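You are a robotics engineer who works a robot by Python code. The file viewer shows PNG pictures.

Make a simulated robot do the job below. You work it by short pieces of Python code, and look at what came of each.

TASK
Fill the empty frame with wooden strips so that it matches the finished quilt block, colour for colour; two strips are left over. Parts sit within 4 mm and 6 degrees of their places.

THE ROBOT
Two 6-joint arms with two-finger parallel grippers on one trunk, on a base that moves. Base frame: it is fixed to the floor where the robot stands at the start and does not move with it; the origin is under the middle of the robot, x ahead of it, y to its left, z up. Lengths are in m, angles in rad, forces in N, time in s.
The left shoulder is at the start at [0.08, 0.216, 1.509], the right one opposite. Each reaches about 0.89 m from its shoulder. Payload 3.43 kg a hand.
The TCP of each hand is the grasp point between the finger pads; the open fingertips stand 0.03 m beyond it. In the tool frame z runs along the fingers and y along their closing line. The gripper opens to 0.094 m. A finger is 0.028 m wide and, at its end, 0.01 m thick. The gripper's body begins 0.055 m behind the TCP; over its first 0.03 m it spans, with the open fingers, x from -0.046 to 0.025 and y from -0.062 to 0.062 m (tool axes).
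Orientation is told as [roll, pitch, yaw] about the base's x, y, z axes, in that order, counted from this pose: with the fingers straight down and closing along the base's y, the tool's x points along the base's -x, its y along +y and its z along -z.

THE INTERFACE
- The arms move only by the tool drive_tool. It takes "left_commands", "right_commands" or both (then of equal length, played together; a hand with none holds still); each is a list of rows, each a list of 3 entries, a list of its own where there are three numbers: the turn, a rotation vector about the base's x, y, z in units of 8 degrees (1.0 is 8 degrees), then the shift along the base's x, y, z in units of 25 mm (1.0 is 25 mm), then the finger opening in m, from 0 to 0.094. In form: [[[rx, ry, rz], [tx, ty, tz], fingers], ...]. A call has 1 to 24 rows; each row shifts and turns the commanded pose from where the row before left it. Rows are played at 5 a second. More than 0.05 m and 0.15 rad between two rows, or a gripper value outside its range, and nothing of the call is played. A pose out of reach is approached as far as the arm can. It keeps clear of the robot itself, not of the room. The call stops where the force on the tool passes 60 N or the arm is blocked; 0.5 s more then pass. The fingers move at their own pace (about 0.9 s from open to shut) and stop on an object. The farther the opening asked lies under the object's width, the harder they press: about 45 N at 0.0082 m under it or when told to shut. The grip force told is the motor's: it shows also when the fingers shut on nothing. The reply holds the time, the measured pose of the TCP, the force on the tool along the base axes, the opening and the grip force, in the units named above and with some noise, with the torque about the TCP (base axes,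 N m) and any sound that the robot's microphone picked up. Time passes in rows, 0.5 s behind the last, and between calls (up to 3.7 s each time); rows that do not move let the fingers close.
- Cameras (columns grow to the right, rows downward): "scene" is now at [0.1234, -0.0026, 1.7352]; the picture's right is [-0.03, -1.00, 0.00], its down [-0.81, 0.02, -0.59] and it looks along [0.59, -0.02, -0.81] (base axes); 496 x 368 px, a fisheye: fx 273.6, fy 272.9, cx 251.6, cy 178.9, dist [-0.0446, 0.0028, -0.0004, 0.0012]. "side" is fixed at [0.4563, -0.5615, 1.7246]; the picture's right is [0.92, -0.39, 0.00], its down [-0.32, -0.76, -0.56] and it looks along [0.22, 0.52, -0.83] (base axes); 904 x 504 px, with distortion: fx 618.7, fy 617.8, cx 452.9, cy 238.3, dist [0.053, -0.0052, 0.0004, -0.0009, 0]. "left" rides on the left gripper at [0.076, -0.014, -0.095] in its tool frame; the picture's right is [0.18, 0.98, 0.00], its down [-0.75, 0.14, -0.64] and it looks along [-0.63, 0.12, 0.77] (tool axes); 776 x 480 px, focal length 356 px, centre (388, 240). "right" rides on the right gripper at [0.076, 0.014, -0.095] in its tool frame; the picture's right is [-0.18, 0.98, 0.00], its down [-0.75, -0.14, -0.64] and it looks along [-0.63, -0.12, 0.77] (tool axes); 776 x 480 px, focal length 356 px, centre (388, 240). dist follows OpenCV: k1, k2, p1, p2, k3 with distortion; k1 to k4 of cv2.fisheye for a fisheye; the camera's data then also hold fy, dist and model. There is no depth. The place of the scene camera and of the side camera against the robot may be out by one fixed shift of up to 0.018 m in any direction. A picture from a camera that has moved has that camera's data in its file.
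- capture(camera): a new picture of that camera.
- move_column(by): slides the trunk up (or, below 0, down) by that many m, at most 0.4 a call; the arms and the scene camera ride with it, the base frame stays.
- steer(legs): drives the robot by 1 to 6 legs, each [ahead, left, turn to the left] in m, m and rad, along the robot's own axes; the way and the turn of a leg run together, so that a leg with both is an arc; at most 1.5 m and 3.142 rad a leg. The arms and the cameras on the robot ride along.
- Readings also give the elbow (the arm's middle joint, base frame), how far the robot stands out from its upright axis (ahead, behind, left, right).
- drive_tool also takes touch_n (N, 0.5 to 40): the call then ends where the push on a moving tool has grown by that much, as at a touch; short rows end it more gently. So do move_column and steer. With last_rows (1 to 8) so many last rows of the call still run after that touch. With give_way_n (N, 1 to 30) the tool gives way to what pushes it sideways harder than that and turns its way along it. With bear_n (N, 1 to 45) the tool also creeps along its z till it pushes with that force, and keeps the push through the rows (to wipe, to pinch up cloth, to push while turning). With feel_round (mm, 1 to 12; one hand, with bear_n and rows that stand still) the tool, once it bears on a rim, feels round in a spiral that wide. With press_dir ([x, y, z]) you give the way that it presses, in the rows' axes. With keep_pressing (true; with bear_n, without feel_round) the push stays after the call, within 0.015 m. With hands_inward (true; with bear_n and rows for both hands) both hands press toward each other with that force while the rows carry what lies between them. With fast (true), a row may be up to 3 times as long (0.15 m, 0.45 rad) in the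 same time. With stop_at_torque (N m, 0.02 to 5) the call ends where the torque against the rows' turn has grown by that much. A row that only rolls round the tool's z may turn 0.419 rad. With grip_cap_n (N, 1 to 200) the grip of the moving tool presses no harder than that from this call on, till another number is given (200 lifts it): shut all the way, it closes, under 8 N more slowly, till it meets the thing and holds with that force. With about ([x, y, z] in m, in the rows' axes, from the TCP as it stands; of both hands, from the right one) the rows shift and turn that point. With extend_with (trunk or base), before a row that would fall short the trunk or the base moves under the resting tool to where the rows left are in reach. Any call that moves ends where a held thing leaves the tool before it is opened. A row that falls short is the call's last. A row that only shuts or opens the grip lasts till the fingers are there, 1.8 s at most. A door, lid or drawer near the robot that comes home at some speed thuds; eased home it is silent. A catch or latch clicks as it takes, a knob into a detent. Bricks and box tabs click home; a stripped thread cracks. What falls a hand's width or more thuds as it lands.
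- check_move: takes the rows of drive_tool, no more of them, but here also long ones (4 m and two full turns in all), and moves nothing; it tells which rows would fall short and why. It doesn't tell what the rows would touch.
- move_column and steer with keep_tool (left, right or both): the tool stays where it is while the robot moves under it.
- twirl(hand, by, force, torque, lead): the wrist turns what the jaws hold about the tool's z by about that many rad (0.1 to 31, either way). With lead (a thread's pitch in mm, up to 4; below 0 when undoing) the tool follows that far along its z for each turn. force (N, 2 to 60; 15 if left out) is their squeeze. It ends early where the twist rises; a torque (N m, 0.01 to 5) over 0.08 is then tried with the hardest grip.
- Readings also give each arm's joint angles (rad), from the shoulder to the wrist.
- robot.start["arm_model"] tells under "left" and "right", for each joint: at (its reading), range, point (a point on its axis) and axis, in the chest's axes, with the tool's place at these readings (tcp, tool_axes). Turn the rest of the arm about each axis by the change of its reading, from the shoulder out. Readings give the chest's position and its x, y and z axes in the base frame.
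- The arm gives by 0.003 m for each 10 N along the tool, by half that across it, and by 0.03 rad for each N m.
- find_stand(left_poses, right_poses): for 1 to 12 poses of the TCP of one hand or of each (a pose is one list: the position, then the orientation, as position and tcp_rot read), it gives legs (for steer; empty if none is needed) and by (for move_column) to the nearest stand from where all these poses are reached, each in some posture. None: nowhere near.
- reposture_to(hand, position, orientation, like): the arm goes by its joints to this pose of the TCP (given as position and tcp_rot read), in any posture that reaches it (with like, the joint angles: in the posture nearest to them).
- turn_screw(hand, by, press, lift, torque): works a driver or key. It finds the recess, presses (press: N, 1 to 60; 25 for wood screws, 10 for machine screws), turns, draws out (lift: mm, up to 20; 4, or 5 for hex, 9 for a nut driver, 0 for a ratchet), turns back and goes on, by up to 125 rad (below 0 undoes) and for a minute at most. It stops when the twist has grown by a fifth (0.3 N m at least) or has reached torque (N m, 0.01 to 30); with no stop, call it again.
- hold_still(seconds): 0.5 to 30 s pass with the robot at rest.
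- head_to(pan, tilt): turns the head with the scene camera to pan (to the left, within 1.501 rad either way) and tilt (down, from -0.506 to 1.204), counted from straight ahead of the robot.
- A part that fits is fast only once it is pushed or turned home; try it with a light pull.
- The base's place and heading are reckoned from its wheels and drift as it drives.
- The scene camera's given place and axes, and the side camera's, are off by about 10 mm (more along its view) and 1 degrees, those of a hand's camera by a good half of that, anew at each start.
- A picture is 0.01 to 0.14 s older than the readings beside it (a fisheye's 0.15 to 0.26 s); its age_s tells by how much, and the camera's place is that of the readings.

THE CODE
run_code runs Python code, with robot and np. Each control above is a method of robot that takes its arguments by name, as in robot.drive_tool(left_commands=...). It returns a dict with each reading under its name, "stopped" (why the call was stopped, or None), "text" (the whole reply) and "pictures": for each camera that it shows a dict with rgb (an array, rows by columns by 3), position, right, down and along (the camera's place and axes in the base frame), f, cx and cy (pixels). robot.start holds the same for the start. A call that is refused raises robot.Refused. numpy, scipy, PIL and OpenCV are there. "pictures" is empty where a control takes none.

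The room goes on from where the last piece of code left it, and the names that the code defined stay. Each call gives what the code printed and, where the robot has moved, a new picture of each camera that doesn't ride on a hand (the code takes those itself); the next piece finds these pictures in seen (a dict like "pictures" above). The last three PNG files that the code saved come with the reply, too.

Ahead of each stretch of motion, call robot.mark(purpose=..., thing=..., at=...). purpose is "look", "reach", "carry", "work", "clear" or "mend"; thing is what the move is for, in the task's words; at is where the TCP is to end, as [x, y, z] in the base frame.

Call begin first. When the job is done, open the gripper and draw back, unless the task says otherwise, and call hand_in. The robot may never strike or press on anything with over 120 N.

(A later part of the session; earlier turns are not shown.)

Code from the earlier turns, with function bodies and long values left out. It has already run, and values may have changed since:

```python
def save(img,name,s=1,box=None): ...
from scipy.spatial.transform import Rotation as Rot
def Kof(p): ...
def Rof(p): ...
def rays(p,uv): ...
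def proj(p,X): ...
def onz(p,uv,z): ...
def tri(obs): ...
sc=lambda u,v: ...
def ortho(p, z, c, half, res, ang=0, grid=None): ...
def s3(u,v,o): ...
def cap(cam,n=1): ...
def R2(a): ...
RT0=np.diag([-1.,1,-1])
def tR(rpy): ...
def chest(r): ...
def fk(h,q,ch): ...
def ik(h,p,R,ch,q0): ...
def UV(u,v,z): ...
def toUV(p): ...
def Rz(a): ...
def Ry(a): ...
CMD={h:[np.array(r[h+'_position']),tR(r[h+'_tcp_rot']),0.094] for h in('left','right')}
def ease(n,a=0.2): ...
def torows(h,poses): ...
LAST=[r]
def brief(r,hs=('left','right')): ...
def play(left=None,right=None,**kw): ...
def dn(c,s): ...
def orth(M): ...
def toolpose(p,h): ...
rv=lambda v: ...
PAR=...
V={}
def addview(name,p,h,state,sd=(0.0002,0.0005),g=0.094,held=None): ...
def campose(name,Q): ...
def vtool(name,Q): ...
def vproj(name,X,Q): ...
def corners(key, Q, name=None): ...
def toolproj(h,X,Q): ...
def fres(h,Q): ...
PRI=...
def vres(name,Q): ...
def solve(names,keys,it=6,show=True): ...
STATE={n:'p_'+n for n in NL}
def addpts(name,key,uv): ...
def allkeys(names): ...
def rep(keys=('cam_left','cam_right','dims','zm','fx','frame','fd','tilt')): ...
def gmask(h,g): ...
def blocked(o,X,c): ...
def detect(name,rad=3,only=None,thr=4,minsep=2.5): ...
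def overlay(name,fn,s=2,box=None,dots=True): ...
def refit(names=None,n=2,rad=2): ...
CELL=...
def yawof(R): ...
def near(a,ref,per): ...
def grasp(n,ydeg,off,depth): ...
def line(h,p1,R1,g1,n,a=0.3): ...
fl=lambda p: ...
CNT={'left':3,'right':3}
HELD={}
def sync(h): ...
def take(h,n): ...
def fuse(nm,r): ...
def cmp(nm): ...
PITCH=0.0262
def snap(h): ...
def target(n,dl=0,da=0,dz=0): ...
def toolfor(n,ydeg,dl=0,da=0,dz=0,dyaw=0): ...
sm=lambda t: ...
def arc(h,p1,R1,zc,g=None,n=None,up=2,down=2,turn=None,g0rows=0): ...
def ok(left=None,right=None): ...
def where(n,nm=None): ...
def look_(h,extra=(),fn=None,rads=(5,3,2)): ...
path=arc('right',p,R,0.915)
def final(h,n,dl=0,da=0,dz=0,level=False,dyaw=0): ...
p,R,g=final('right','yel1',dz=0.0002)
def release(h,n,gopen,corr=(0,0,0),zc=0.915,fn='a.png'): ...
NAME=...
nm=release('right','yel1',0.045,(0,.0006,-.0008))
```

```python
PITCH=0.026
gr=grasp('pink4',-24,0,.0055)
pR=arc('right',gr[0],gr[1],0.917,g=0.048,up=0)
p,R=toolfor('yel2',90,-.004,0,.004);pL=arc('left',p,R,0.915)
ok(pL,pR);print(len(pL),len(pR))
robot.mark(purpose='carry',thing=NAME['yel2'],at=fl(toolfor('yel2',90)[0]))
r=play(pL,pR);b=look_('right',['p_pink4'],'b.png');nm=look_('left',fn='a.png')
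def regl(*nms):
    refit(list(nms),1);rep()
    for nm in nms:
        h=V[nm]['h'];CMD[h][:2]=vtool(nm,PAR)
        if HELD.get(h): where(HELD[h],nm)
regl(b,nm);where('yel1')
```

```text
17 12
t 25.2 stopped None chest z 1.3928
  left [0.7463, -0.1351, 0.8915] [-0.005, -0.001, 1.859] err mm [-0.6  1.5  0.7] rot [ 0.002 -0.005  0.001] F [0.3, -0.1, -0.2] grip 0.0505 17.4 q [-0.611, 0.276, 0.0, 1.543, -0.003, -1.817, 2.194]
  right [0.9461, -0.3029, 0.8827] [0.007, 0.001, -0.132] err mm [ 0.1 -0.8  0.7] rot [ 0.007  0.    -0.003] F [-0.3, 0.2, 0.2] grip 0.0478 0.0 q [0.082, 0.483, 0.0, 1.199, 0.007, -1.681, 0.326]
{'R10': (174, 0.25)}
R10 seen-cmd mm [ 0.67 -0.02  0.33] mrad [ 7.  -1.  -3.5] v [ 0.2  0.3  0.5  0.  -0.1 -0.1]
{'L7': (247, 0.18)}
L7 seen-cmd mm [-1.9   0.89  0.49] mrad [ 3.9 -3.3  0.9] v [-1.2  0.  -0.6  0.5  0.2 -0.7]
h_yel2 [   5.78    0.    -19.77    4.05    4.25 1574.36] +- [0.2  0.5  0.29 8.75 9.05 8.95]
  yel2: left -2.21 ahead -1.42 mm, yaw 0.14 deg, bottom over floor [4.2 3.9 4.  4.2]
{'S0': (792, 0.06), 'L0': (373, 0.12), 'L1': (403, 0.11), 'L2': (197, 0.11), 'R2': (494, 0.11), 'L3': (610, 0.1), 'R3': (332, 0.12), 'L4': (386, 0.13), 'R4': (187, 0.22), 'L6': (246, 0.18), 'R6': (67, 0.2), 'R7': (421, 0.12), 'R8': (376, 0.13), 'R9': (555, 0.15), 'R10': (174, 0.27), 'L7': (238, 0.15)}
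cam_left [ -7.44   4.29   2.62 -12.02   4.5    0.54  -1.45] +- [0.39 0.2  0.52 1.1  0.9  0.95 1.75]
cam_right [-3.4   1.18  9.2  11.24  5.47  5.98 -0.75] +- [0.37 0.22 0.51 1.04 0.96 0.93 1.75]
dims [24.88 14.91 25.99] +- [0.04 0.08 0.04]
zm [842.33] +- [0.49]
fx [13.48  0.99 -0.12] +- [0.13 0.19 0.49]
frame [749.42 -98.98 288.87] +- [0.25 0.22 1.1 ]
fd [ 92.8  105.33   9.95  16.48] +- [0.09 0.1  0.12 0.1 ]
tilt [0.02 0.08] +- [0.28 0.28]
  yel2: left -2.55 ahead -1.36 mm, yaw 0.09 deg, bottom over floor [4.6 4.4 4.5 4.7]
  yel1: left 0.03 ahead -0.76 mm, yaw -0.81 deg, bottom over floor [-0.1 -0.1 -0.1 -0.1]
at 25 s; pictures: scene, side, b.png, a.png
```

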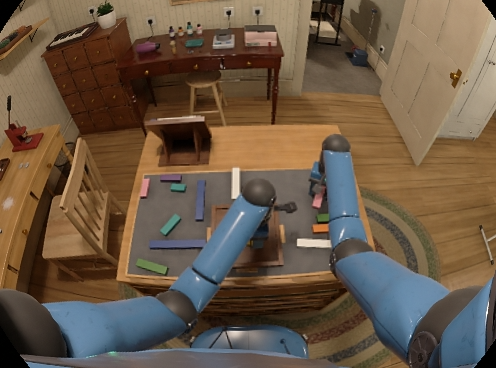

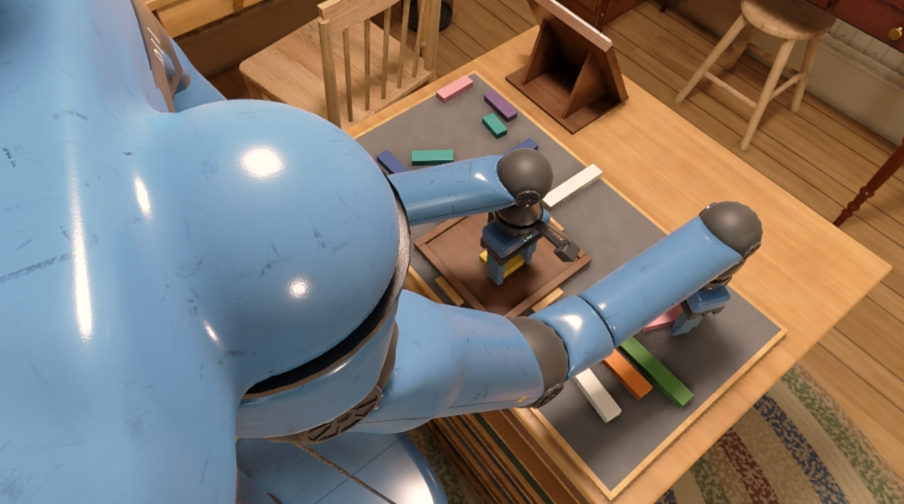

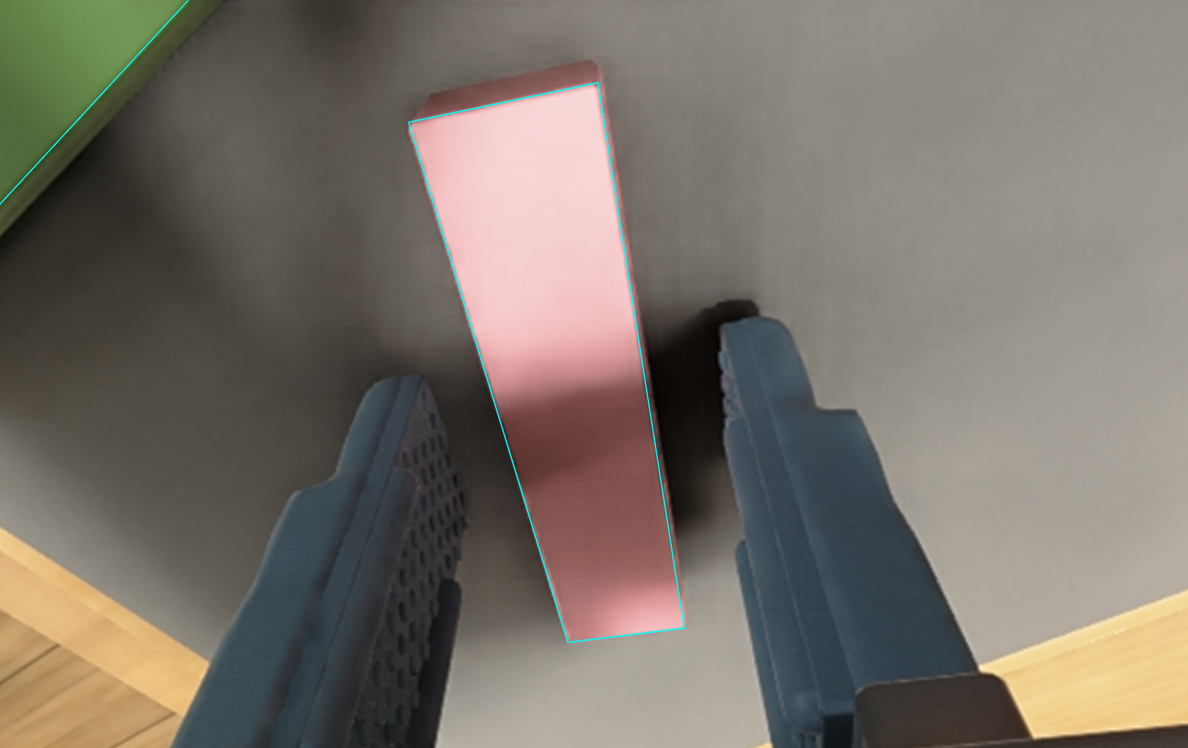

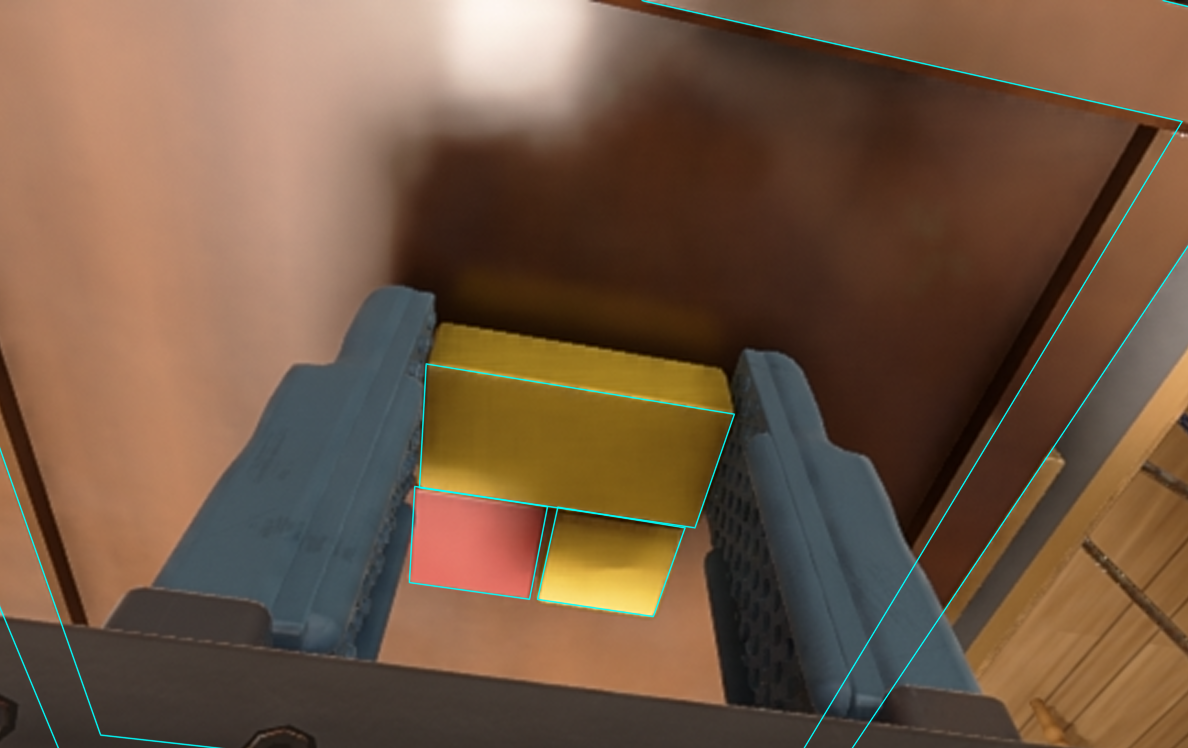

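```python
def take(h,n,fn=None):
    # picture at the grasp: the strip still lies on the mat, which fixes its height in the hand
    t,Rt=CMD[h][:2];M=Rt@RT0;x,y,a=PAR['p_'+n];z=PAR['zm'][0]+.015
    d=M.T@(np.array([x,y,z])-t);d[1]=0;ya=np.round((a-yawof(Rt))/(np.pi/2))%2*np.pi/2
    PAR['h_'+n]=np.r_[d,0,0,ya];PRI['h_'+n]=(PAR['h_'+n].copy(),np.array([.0005,.0004,.0006,.008,.008,.01]));STATE[n]='h_'+n;HELD[h]=n
    nm=snap(h)
    for rad in(5,3,2):
        detect(nm,rad);solve([nm],['v_'+nm,'h_'+n],3,show=False)
        t,Rt=vtool(nm,PAR);d=(Rt@RT0).T@(np.array([x,y,z])-t);dy=d[1];d[1]=0;PRI['h_'+n][0][:3]=d;PRI['h_'+n][1][:3]=[.001,.0004,.0003]
    solve([nm],['v_'+nm,'h_'+n],2);CMD[h][:2]=vtool(nm,PAR);print('take',n,np.round(d*1e3,2),round(dy*1e3,2));rep(['h_'+n])
    if fn: overlay(nm,fn,2.2,(120,0,660,340),dots=False)
    return nm
def resid(n,nm,dl=0,da=0,dz=0):
    c=corners(STATE[n],PAR,nm);P_,a=target(n,dl,da,dz);m=c[4:].mean(0);d=R2(-PAR['frame'][2])@(m-P_)[:2];return np.array([d[1],d[0],m[2]-P_[2]+.015])
p,R,g=final('left','yel2',dz=0)
robot.mark(purpose='carry',thing=NAME['yel2'],at=fl(p))
r=play(left=line('left',p,R,g,3),right=[(CMD['right'][0],CMD['right'][1],0.021)]*3)
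take('right','pink4','b.png');nm=look_('left');e=resid('yel2',nm);print(e)
if abs(e[:2]).max()<.0012: nm=release('left','yel2',0.072,-e*(abs(e)>.0004))
```

```text
t 26.1 stopped None chest z 1.3928
  left [0.7468, -0.1334, 0.8867] [-0.005, -0.001, 1.86] err mm [ 0.9 -0.4 -0.4] rot [-0.001 -0.001  0.003] F [-0.2, -0.3, 0.1] grip 0.0505 18.3 q [-0.606, 0.276, 0.0, 1.527, -0.003, -1.803, 2.189]
  right [0.9463, -0.3029, 0.8824] [0.007, 0.001, -0.132] err mm [-0.4 -1.1  0.2] rot [ 0.001  0.001 -0.   ] F [-0.7, -0.2, 0.1] grip 0.0249 17.6 q [0.082, 0.483, 0.0, 1.197, 0.007, -1.679, 0.325]
{'R11': (155, 0.22)}
take pink4 [ -0.72   0.   -24.22] -0.33
h_pink4 [ -0.51  -0.11 -24.25  -0.04   4.8   -3.66] +- [0.1  0.14 0.26 7.73 4.24 3.37]
{'L8': (288, 0.16)}
L8 seen-cmd mm [ 0.63 -0.83 -0.42] mrad [-0.3 -0.3  2. ] v [ 0.  -0.1  0.3  0.4 -0.3 -0.1]
h_yel2 [   5.62    0.    -19.76    2.57    3.97 1575.87] +- [0.2  0.5  0.29 8.85 8.85 8.6 ]
  yel2: left -0.94 ahead 0.44 mm, yaw 0.26 deg, bottom over floor [-0.3 -0.5 -0.5 -0.2]
[-0.0009  0.0004 -0.0004]
t 28.3 stopped None chest z 1.3928
  left [0.7444, -0.1319, 0.9169] [-0.005, -0.001, 1.86] err mm [-1.4  1.2  1.9] rot [-0.001 -0.001  0.001] F [-0.4, -0.3, 0.3] grip 0.0715 0.1 q [-0.604, 0.284, 0.0, 1.613, -0.003, -1.894, 2.187]
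{'L9': (279, 0.19)}
L9 seen-cmd mm [-1.03  0.67  1.79] mrad [-0.8 -1.1  0.7] v [-0.   0.4 -0.4  0.6 -0.5 -0.1]
  yel2: left -0.36 ahead 0.56 mm, yaw -0.07 deg, bottom over floor [-0.1 -0.1 -0.1 -0.1]
at 28 s; pictures: scene, side, b.png, a.png
```

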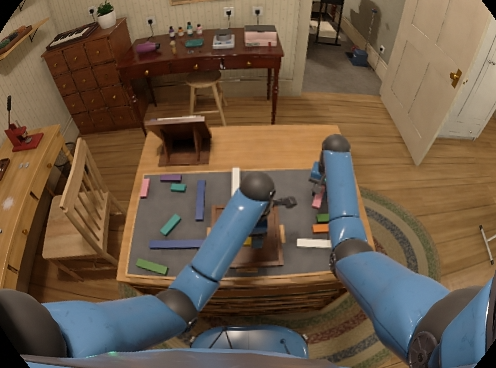

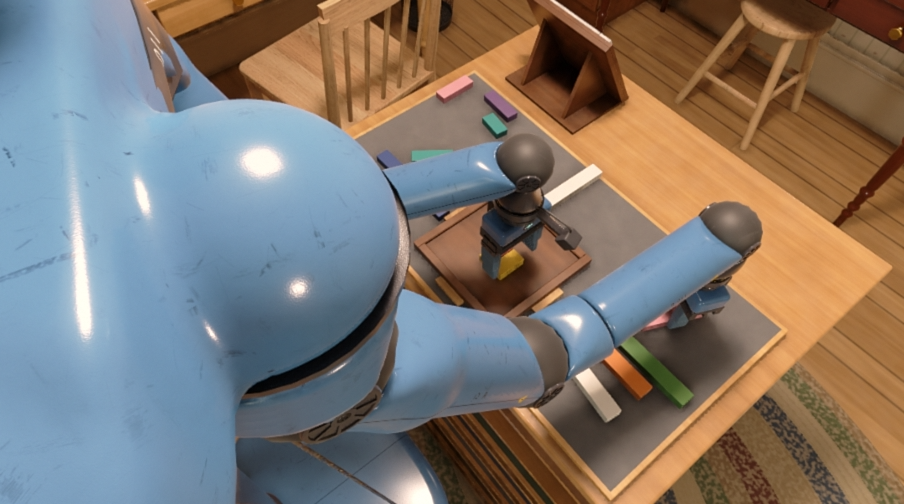

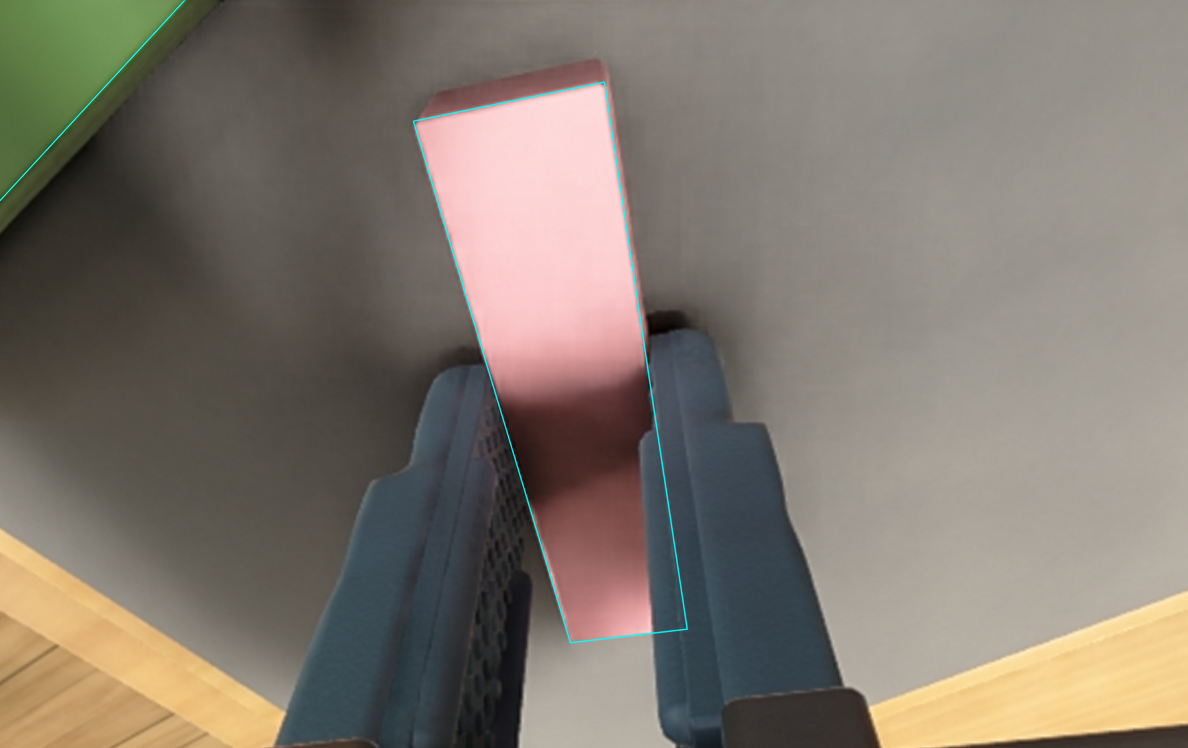

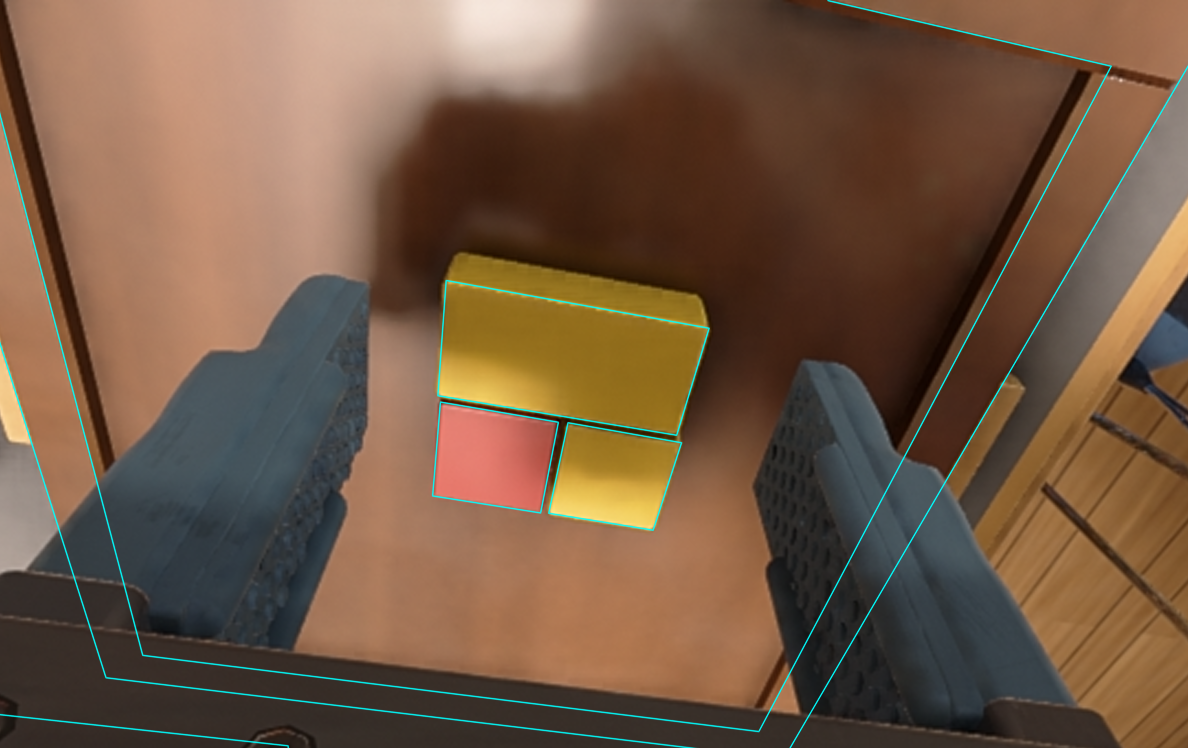

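```python
def pickpath(h,n,ydeg,off,depth,wid,zc=0.917,turn=None,extra=0.022):
    p,R=grasp(n,ydeg,off,depth)
    return arc(h,p,R,zc,g=min(0.094,wid+extra),up=0,turn=turn)+[(p,R,wid-0.004)]*3
def pick(h,n,*a,**k):
    path=pickpath(h,n,*a,**k);ok(**{h:path})
    robot.mark(purpose='reach',thing=NAME[n],at=fl(path[-1][0]));r=play(**{h:path})
    assert not r['stopped'] and r[h+'_grasp_force']>10
    return take(h,n,'b.png')
def carry(h,n,ydeg,dl,da,dz,zc=0.916,turn=None):
    p,R=toolfor(n,ydeg,dl,da,dz);path=arc(h,p,R,zc,turn=turn);ok(**{h:path})
    robot.mark(purpose='carry',thing=NAME[n],at=fl(toolfor(n,ydeg)[0]));r=play(**{h:path});assert not r['stopped']
    return look_(h,fn='c.png')
def setdown(h,n,gopen,dl=0,da=0):
    p,R,g=final(h,n,dl,da,0);r=play(**{h:line(h,p,R,g,2)});nm=look_(h);e=resid(n,nm,dl,da)
    assert abs(e[:2]).max()<.0014
    return release(h,n,gopen,-e*(abs(e)>.0004))
pick('left','teal2',-7,-.005,.009,.051)
nm=carry('left','teal2',0,0,.004,.004)
```

```text
t 33.4 stopped None chest z 1.3928
  left [0.8639, 0.1727, 0.876] [0.0, -0.002, 0.171] err mm [ 0.3  1.6 -2.2] rot [ 0.    -0.002  0.003] F [-0.3, 0.3, 0.4] grip 0.0504 18.1 q [0.01, 0.665, 0.0, 0.864, 0.0, -1.527, -0.115]
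{'L10': (314, 0.23)}
take teal2 [ -6.41   0.   -17.88] -0.57
h_teal2 [  -6.2    -0.03  -17.89    6.55    5.53 1568.98] +- [0.16 0.19 0.26 7.18 7.31 6.7 ]
t 36.5 stopped None chest z 1.3928
  left [0.7866, -0.1032, 0.8918] [0.005, 0.0, 0.288] err mm [-1.2 -2.1  2.6] rot [ 0.005  0.001 -0.003] F [-0.1, 1.4, 0.2] grip 0.0504 17.6 q [-0.518, 0.365, 0.0, 1.412, -0.005, -1.78, 0.532]
{'L11': (418, 0.22)}
L11 seen-cmd mm [-1.18 -2.53  2.32] mrad [ 5.9  1.3 -2.8] v [ 0.1 -0.1 -0.2  0.6 -0.5 -0.3]
h_teal2 [  -6.72   -0.07  -17.88    0.02   -0.47 1569.76] +- [0.17 0.19 0.28 7.38 7.32 6.45]
  teal2: left -1.90 ahead 1.65 mm, yaw -0.12 deg, bottom over floor [6.3 6.6 6.6 6.3]
at 36 s; pictures: scene, side, b.png, c.png
```

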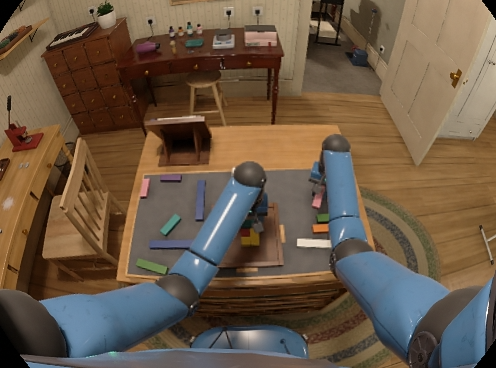

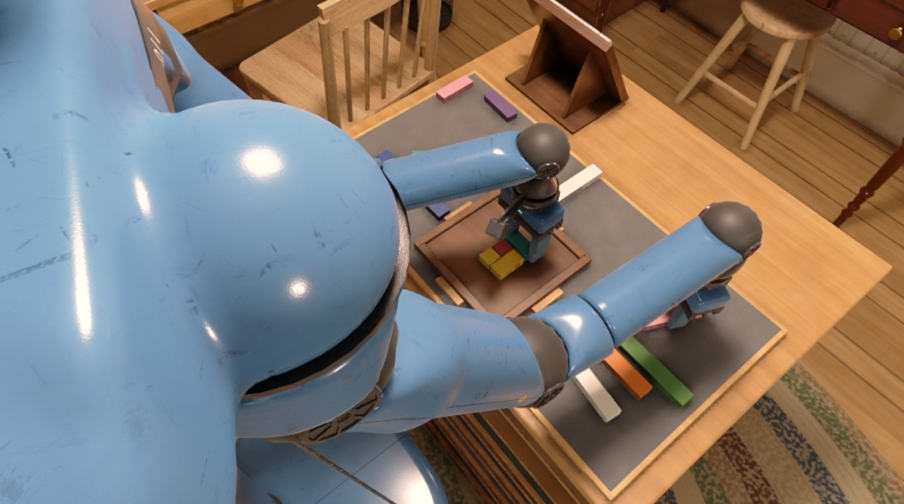

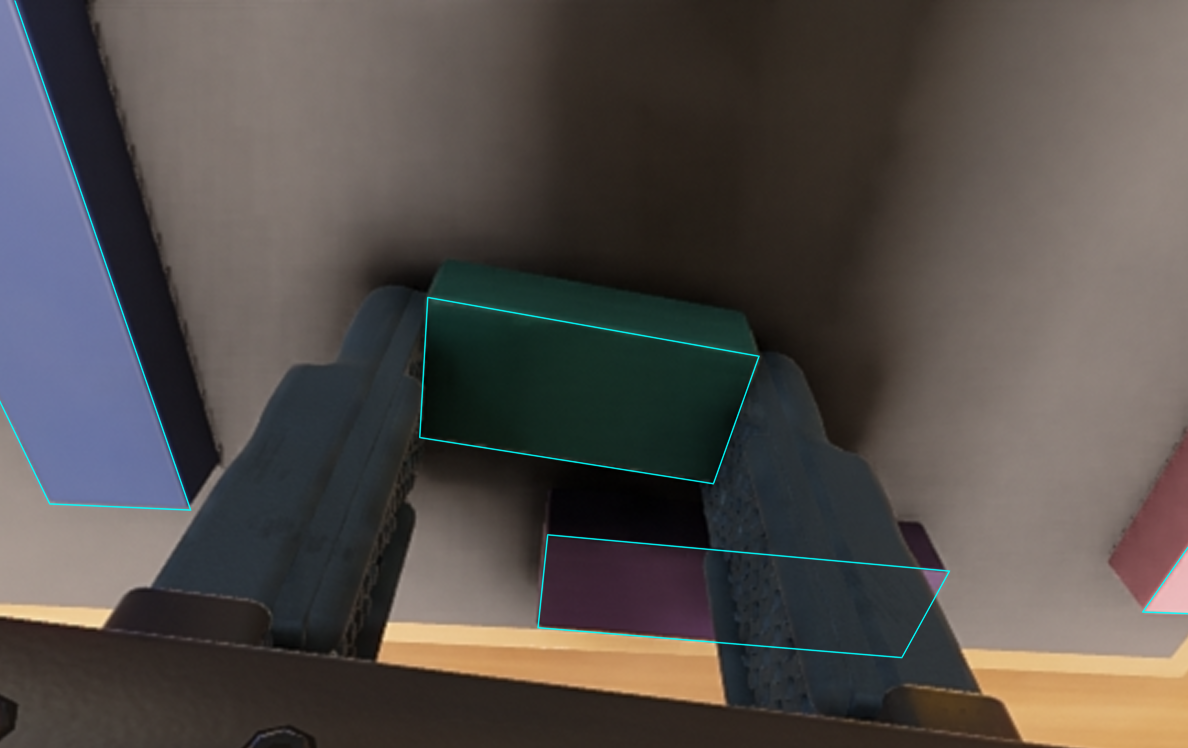

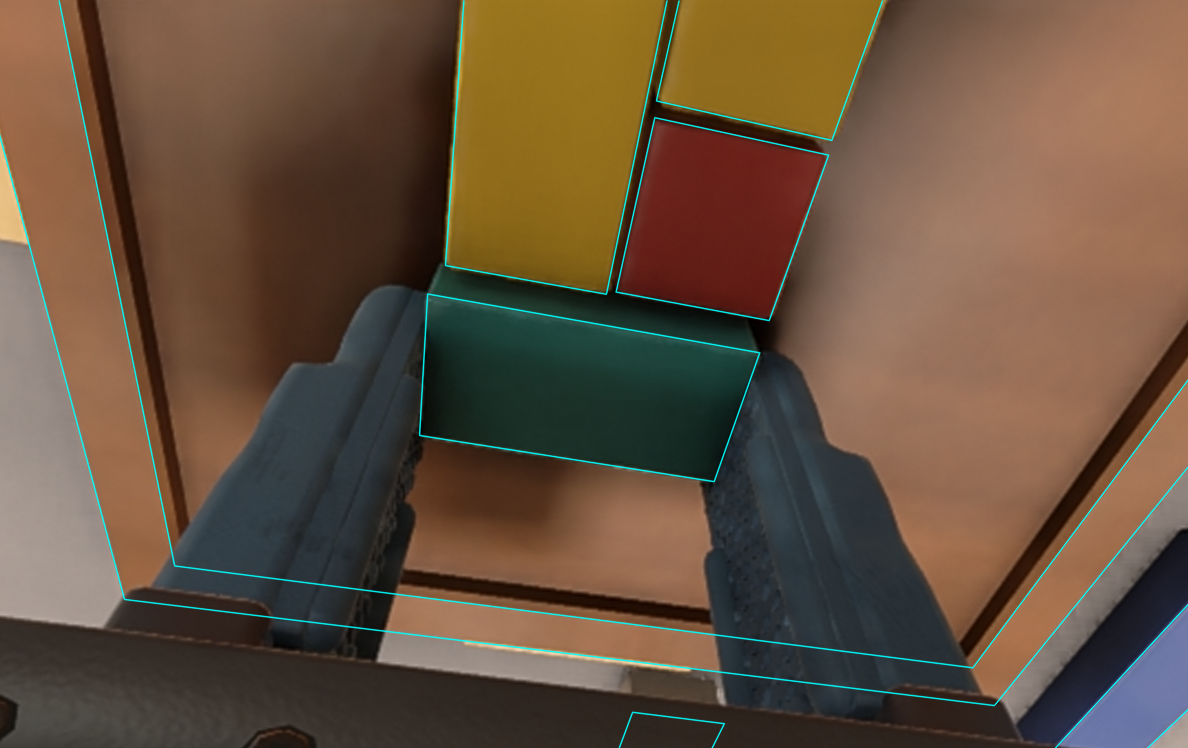

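```python
TC={'left':CMD['left'][0]-np.array([-1.0,-1.4,0.6])*1e-3,'right':CMD['right'][0]-np.array([-.4,-.4,.5])*1e-3}
_play=play
def play(left=None,right=None,**kw):
    for h,x in(('left',left),('right',right)):
        if x: print('   e',h,np.round((CMD[h][0]-TC[h])*1e3,1));TC[h]=TC[h]+x[-1][0]-CMD[h][0]
    r=_play(left,right,**kw)
    for k in r:
        if 'sound' in k or 'hear' in k: print('SOUND',r[k])
    if r['stopped']:
        for h,x in(('left',left),('right',right)):
            if x: TC[h]=CMD[h][0].copy()
    return r
_arc=arc
def arc(h,p1,R1,zc,**k): return _arc(h,p1+np.clip(CMD[h][0]-TC[h],-.002,.002),R1,zc,**k)
def pickpath(h,n,ydeg,off,depth,wid,zc=0.917,turn=None,extra=0.022):
    p,R=grasp(n,ydeg,off,depth);a=arc(h,p,R,zc,g=min(0.094,wid+extra),up=0,turn=turn)
    return a+[(a[-1][0],R,wid-0.004)]*3
PRI['h_teal2'][0][0]=-.0063;PRI['h_teal2'][1][0]=.0002;PAR['h_teal2'][0]=-.0064
nm=setdown('left','teal2',0.072,0,.0003);regl(nm)
for n in('yel1','yel2','teal2'): where(n)
```

```text
e left [-1.  -1.4  0.6]
t 37.2 stopped None chest z 1.3928
  left [0.786, -0.0995, 0.8853] [0.005, 0.0, 0.288] err mm [1.5 2.7 0.1] rot [-0.001  0.    -0.002] F [0.0, 0.1, -0.3] grip 0.0504 18.4 q [-0.515, 0.36, 0.0, 1.403, -0.005, -1.766, 0.529]
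{'L12': (377, 0.2)}
L12 seen-cmd mm [0.55 0.47 0.3 ] mrad [ 0.4  0.3 -2.5] v [-0.5 -1.3  0.1  0.7 -0.1 -0.3]
h_teal2 [  -6.36   -0.    -17.98    0.18    1.95 1572.83] +- [0.13 0.4  0.24 7.38 7.42 6.57]
  teal2: left 0.47 ahead 0.98 mm, yaw 0.03 deg, bottom over floor [0.1 0.4 0.4 0.2]
   e left [-0.5 -0.9  0.9]
t 39.5 stopped None chest z 1.3928
  left [0.7854, -0.1018, 0.9142] [0.005, 0.003, 0.297] err mm [ 0.9  0.5 -0.8] rot [-0.002  0.003  0.01 ] F [-0.3, 0.1, -0.4] grip 0.0717 0.0 q [-0.518, 0.372, 0.0, 1.478, -0.005, -1.852, 0.539]
{'L13': (507, 0.2)}
L13 seen-cmd mm [ 0.98 -0.64  0.08] mrad [-0.4  0.6  9.3] v [ 0.  -0.   0.2  1.1 -0.4 -0.5]
  teal2: left -0.47 ahead 1.31 mm, yaw 0.69 deg, bottom over floor [-0.1 -0.  -0.1 -0.1]
{'S0': (792, 0.06), 'L0': (373, 0.12), 'L1': (403, 0.11), 'L2': (197, 0.14), 'R2': (494, 0.11), 'L3': (610, 0.1), 'R3': (332, 0.13), 'L4': (386, 0.14), 'R4': (187, 0.22), 'L6': (246, 0.19), 'R6': (67, 0.19), 'R7': (421, 0.12), 'R8': (376, 0.14), 'R9': (555, 0.17), 'R10': (174, 0.29), 'L7': (238, 0.14), 'R11': (155, 0.22), 'L8': (288, 0.12), 'L9': (279, 0.15), 'L10': (314, 0.18), 'L11': (418, 0.16), 'L12': (377, 0.12), 'L13': (507, 0.14)}
cam_left [ -7.32   4.24   2.68 -10.9    4.57   0.72  -0.67] +- [0.25 0.16 0.33 0.81 0.68 0.73 1.38]
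cam_right [-3.56  1.27  9.24 11.06  5.74  6.31 -1.33] +- [0.32 0.19 0.35 1.   0.87 0.82 1.64]
dims [24.84 14.95 26.  ] +- [0.03 0.07 0.03]
zm [842.33] +- [0.32]
fx [13.47  0.96 -0.2 ] +- [0.13 0.16 0.36]
frame [749.43 -98.87 288.91] +- [0.18 0.17 0.9 ]
fd [ 92.8  105.29  10.    16.5 ] +- [0.08 0.09 0.09 0.09]
tilt [0.01 0.04] +- [0.27 0.26]
  yel1: left 0.33 ahead -0.83 mm, yaw -0.25 deg, bottom over floor [-0. -0. -0. -0.]
  yel2: left -0.58 ahead 0.55 mm, yaw 0.10 deg, bottom over floor [-0. -0. -0. -0.]
  teal2: left -0.48 ahead 1.26 mm, yaw 0.71 deg, bottom over floor [-0.  0. -0. -0.]
at 40 s; pictures: scene, side, a.png
```

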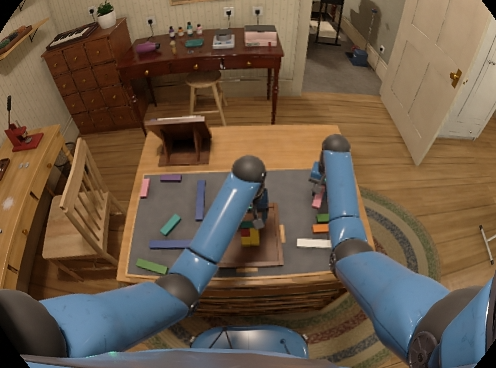

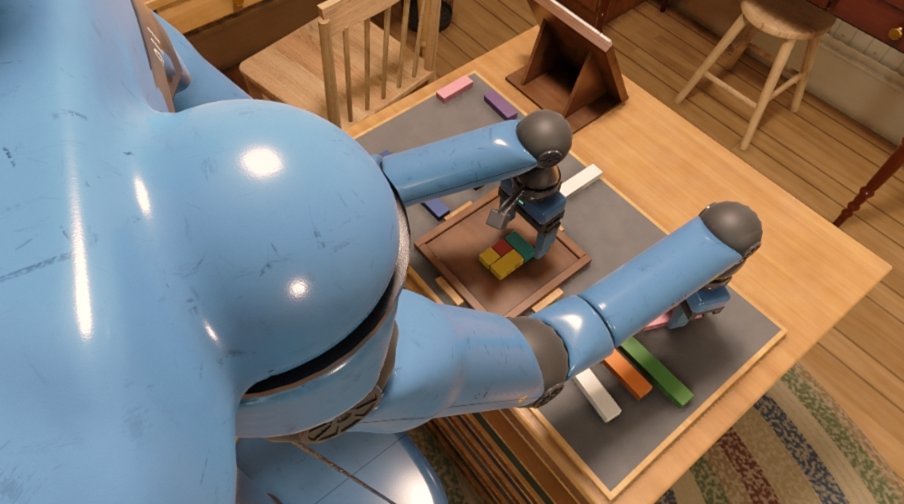

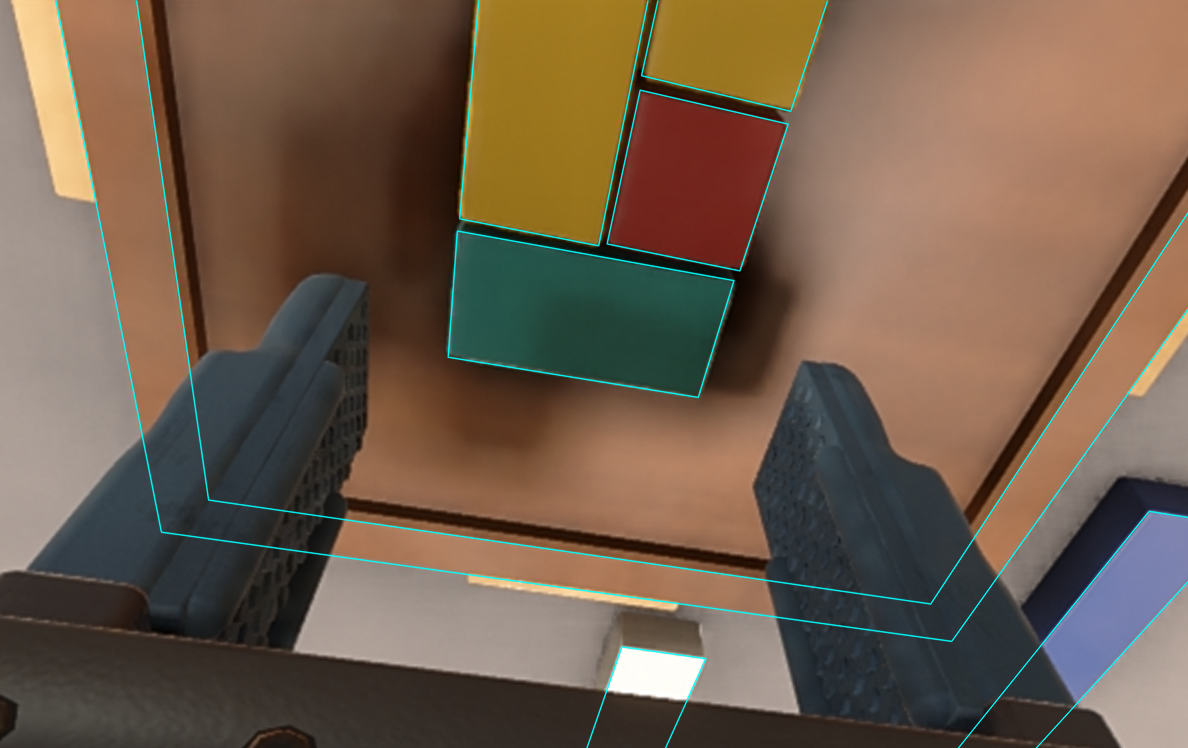

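```python
pick('left','teal3',54,-.0055,.008,.077,extra=0.014)
nm=carry('left','teal3',90,.005,0,.004)
```

```text
e left [ 0.4 -1.4  1.1]
t 43.4 stopped None chest z 1.3928
  left [0.7196, 0.1458, 0.8781] [-0.003, 0.006, 1.223] err mm [-0.6  2.2 -2.2] rot [-0.007 -0.001 -0.006] F [-0.5, -0.3, -0.4] grip 0.0766 17.7 q [0.045, 0.19, 0.0, 1.618, 0.005, -1.81, 0.904]
{'L14': (240, 0.24)}
take teal3 [ -5.11   0.   -20.71] -0.11
h_teal3 [  -4.62    0.15  -20.58   -4.56   -5.21 1568.96] +- [0.15 0.23 0.26 6.96 7.13 4.98]
   e left [-0.2 -0.2 -1.3]
t 46.0 stopped None chest z 1.3928
  left [0.7401, -0.0666, 0.8918] [0.0, -0.004, 1.861] err mm [ 0.9 -1.7  1.1] rot [ 0.004  0.001 -0.001] F [0.2, 0.4, -0.6] grip 0.0766 18.0 q [-0.461, 0.215, 0.0, 1.63, -0.003, -1.847, 2.046]
{'L15': (469, 0.17)}
L15 seen-cmd mm [ 1.13 -1.46  1.6 ] mrad [ 2.7  1.3 -0.7] v [-0.2  0.6  0.5 -0.4  0.3  0.6]
h_teal3 [  -4.81    0.07  -20.56   -3.47   -5.55 1569.14] +- [0.18 0.24 0.28 7.3  7.22 5.28]
  teal3: left 3.13 ahead 0.45 mm, yaw -0.03 deg, bottom over floor [4.4 4.6 4.4 4.2]
at 46 s; pictures: scene, side, b.png, c.png
```

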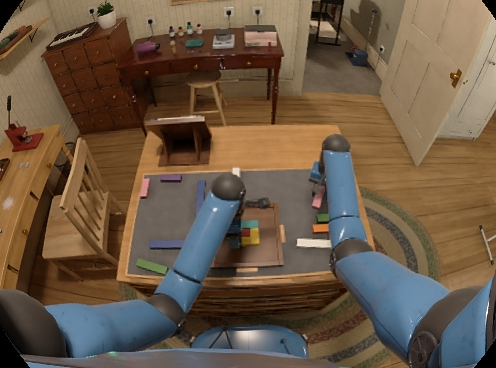

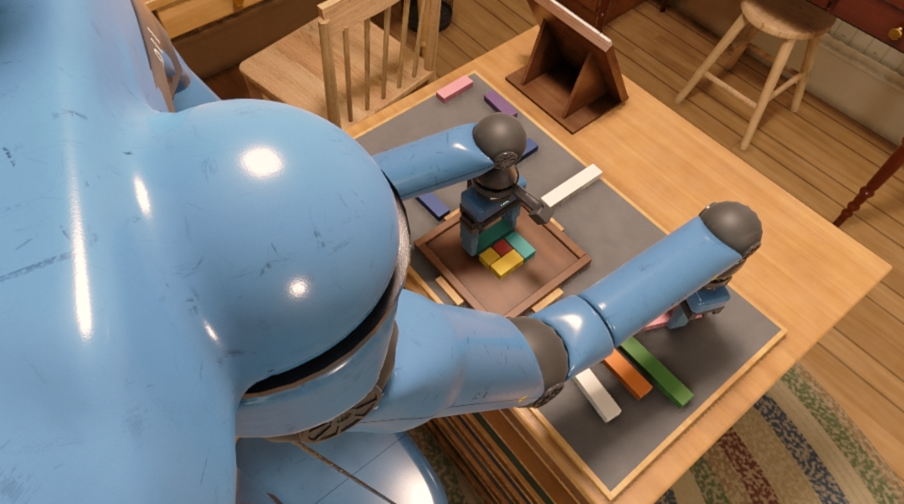

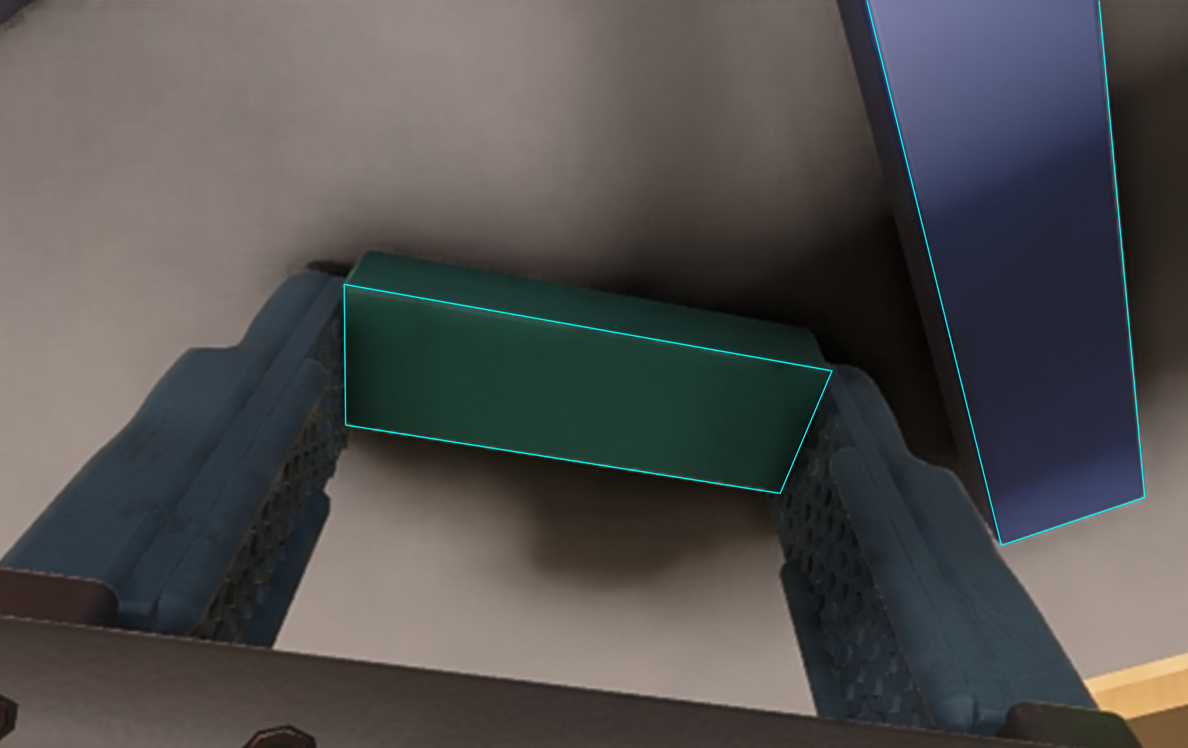

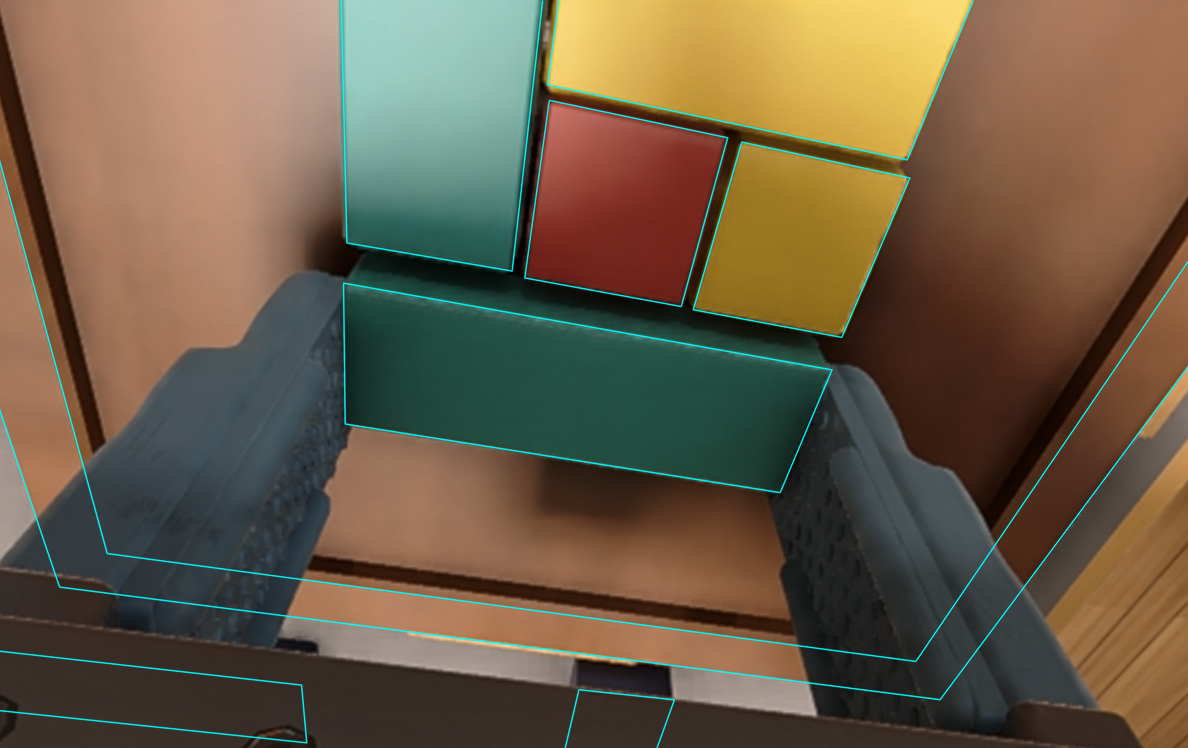

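```python
def setdown(h,n,gopen,dl=0,da=0):
    p,R,g=final(h,n,dl,da,0.0003);r=play(**{h:line(h,p,R,g,2)});nm=look_(h);e=resid(n,nm,dl,da)
    assert abs(e[:2]).max()<.0016
    return release(h,n,gopen,-e*(abs(e)>[.0008,.0008,.0012]))
nm=setdown('left','teal3',0.092,-.0004,0)
assert abs(resid('teal3',nm)[:2]).max()<.0015
pick('left','pink3',91,.005,.008,.077,extra=0.015)
nm=carry('left','pink3',0,0,-.0055,.004)
```

```text
e left [ 0.9 -1.7  0.3]
t 47.0 stopped None chest z 1.3928
  left [0.7419, -0.0692, 0.8892] [0.0, -0.004, 1.861] err mm [1.  0.6 1. ] rot [ 0.001 -0.    -0.   ] F [-0.1, -0.6, 0.7] grip 0.0766 18.0 q [-0.468, 0.216, 0.0, 1.616, -0.003, -1.834, 2.053]
{'L16': (499, 0.27)}
L16 seen-cmd mm [0.11 0.02 0.53] mrad [ 1.5  0.2 -2.2] v [-0.3  0.  -0.  -0.1 -0.1 -0.9]
h_teal3 [  -4.6    -0.    -20.63   -0.85   -2.73 1569.99] +- [0.18 0.4  0.28 7.3  7.36 5.31]
  teal3: left -0.08 ahead 0.15 mm, yaw -0.07 deg, bottom over floor [0.8 0.9 0.8 0.7]
   e left [ 1.  -1.7  0.9]
t 49.0 stopped None chest z 1.3928
  left [0.7402, -0.0698, 0.9144] [0.0, -0.004, 1.861] err mm [-0.8 -0.1 -0.6] rot [-0.    -0.     0.002] F [-0.2, -0.3, -0.3] grip 0.0913 0.0 q [-0.469, 0.229, 0.0, 1.682, -0.003, -1.911, 2.053]
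{'L17': (503, 0.17)}
L17 seen-cmd mm [-0.62 -0.24 -0.84] mrad [-0.5 -0.6  0.6] v [ 0.1  0.3 -0.2 -0.3  0.3 -0. ]
  teal3: left -0.19 ahead 0.16 mm, yaw -0.06 deg, bottom over floor [ 0. -0. -0.  0.]
   e left [ 0.4 -1.9  0. ]
t 53.3 stopped None chest z 1.3928
  left [0.8272, 0.2875, 0.878] [0.0, -0.004, 1.885] err mm [ 0.1  1.7 -1.3] rot [0.004 0.001 0.003] F [-0.1, -0.3, -0.2] grip 0.0767 18.0 q [0.218, 0.709, 0.0, 0.792, -0.003, -1.499, 1.393]
{'L18': (135, 0.13)}
take pink3 [  5.49   0.   -19.93] 0.33
h_pink3 [   5.96    0.    -19.83   -2.34   -0.42 1570.25] +- [0.21 0.4  0.28 7.24 7.22 5.78]
   e left [ 0.5 -0.4 -2. ]
t 57.4 stopped None chest z 1.3928
  left [0.6876, -0.1185, 0.8888] [-0.002, 0.004, 0.288] err mm [-1.5 -1.1 -0.4] rot [-0.003  0.003 -0.001] F [0.3, -0.3, -0.6] grip 0.0767 17.7 q [-0.611, 0.115, 0.0, 1.754, 0.005, -1.871, 0.627]
{'L19': (425, 0.15)}
L19 seen-cmd mm [-0.97 -0.94  0.35] mrad [-3.1  3.9 -1.3] v [0.6 0.3 0.  0.3 0.3 0.1]
h_pink3 [   6.14   -0.    -19.94    3.94    3.75 1570.5 ] +- [0.2  0.4  0.28 7.13 7.14 5.64]
  pink3: left -1.25 ahead -6.39 mm, yaw -0.06 deg, bottom over floor [2.2 2.1 2.3 2.4]
at 57 s; pictures: scene, side, a.png, b.png, c.png
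```

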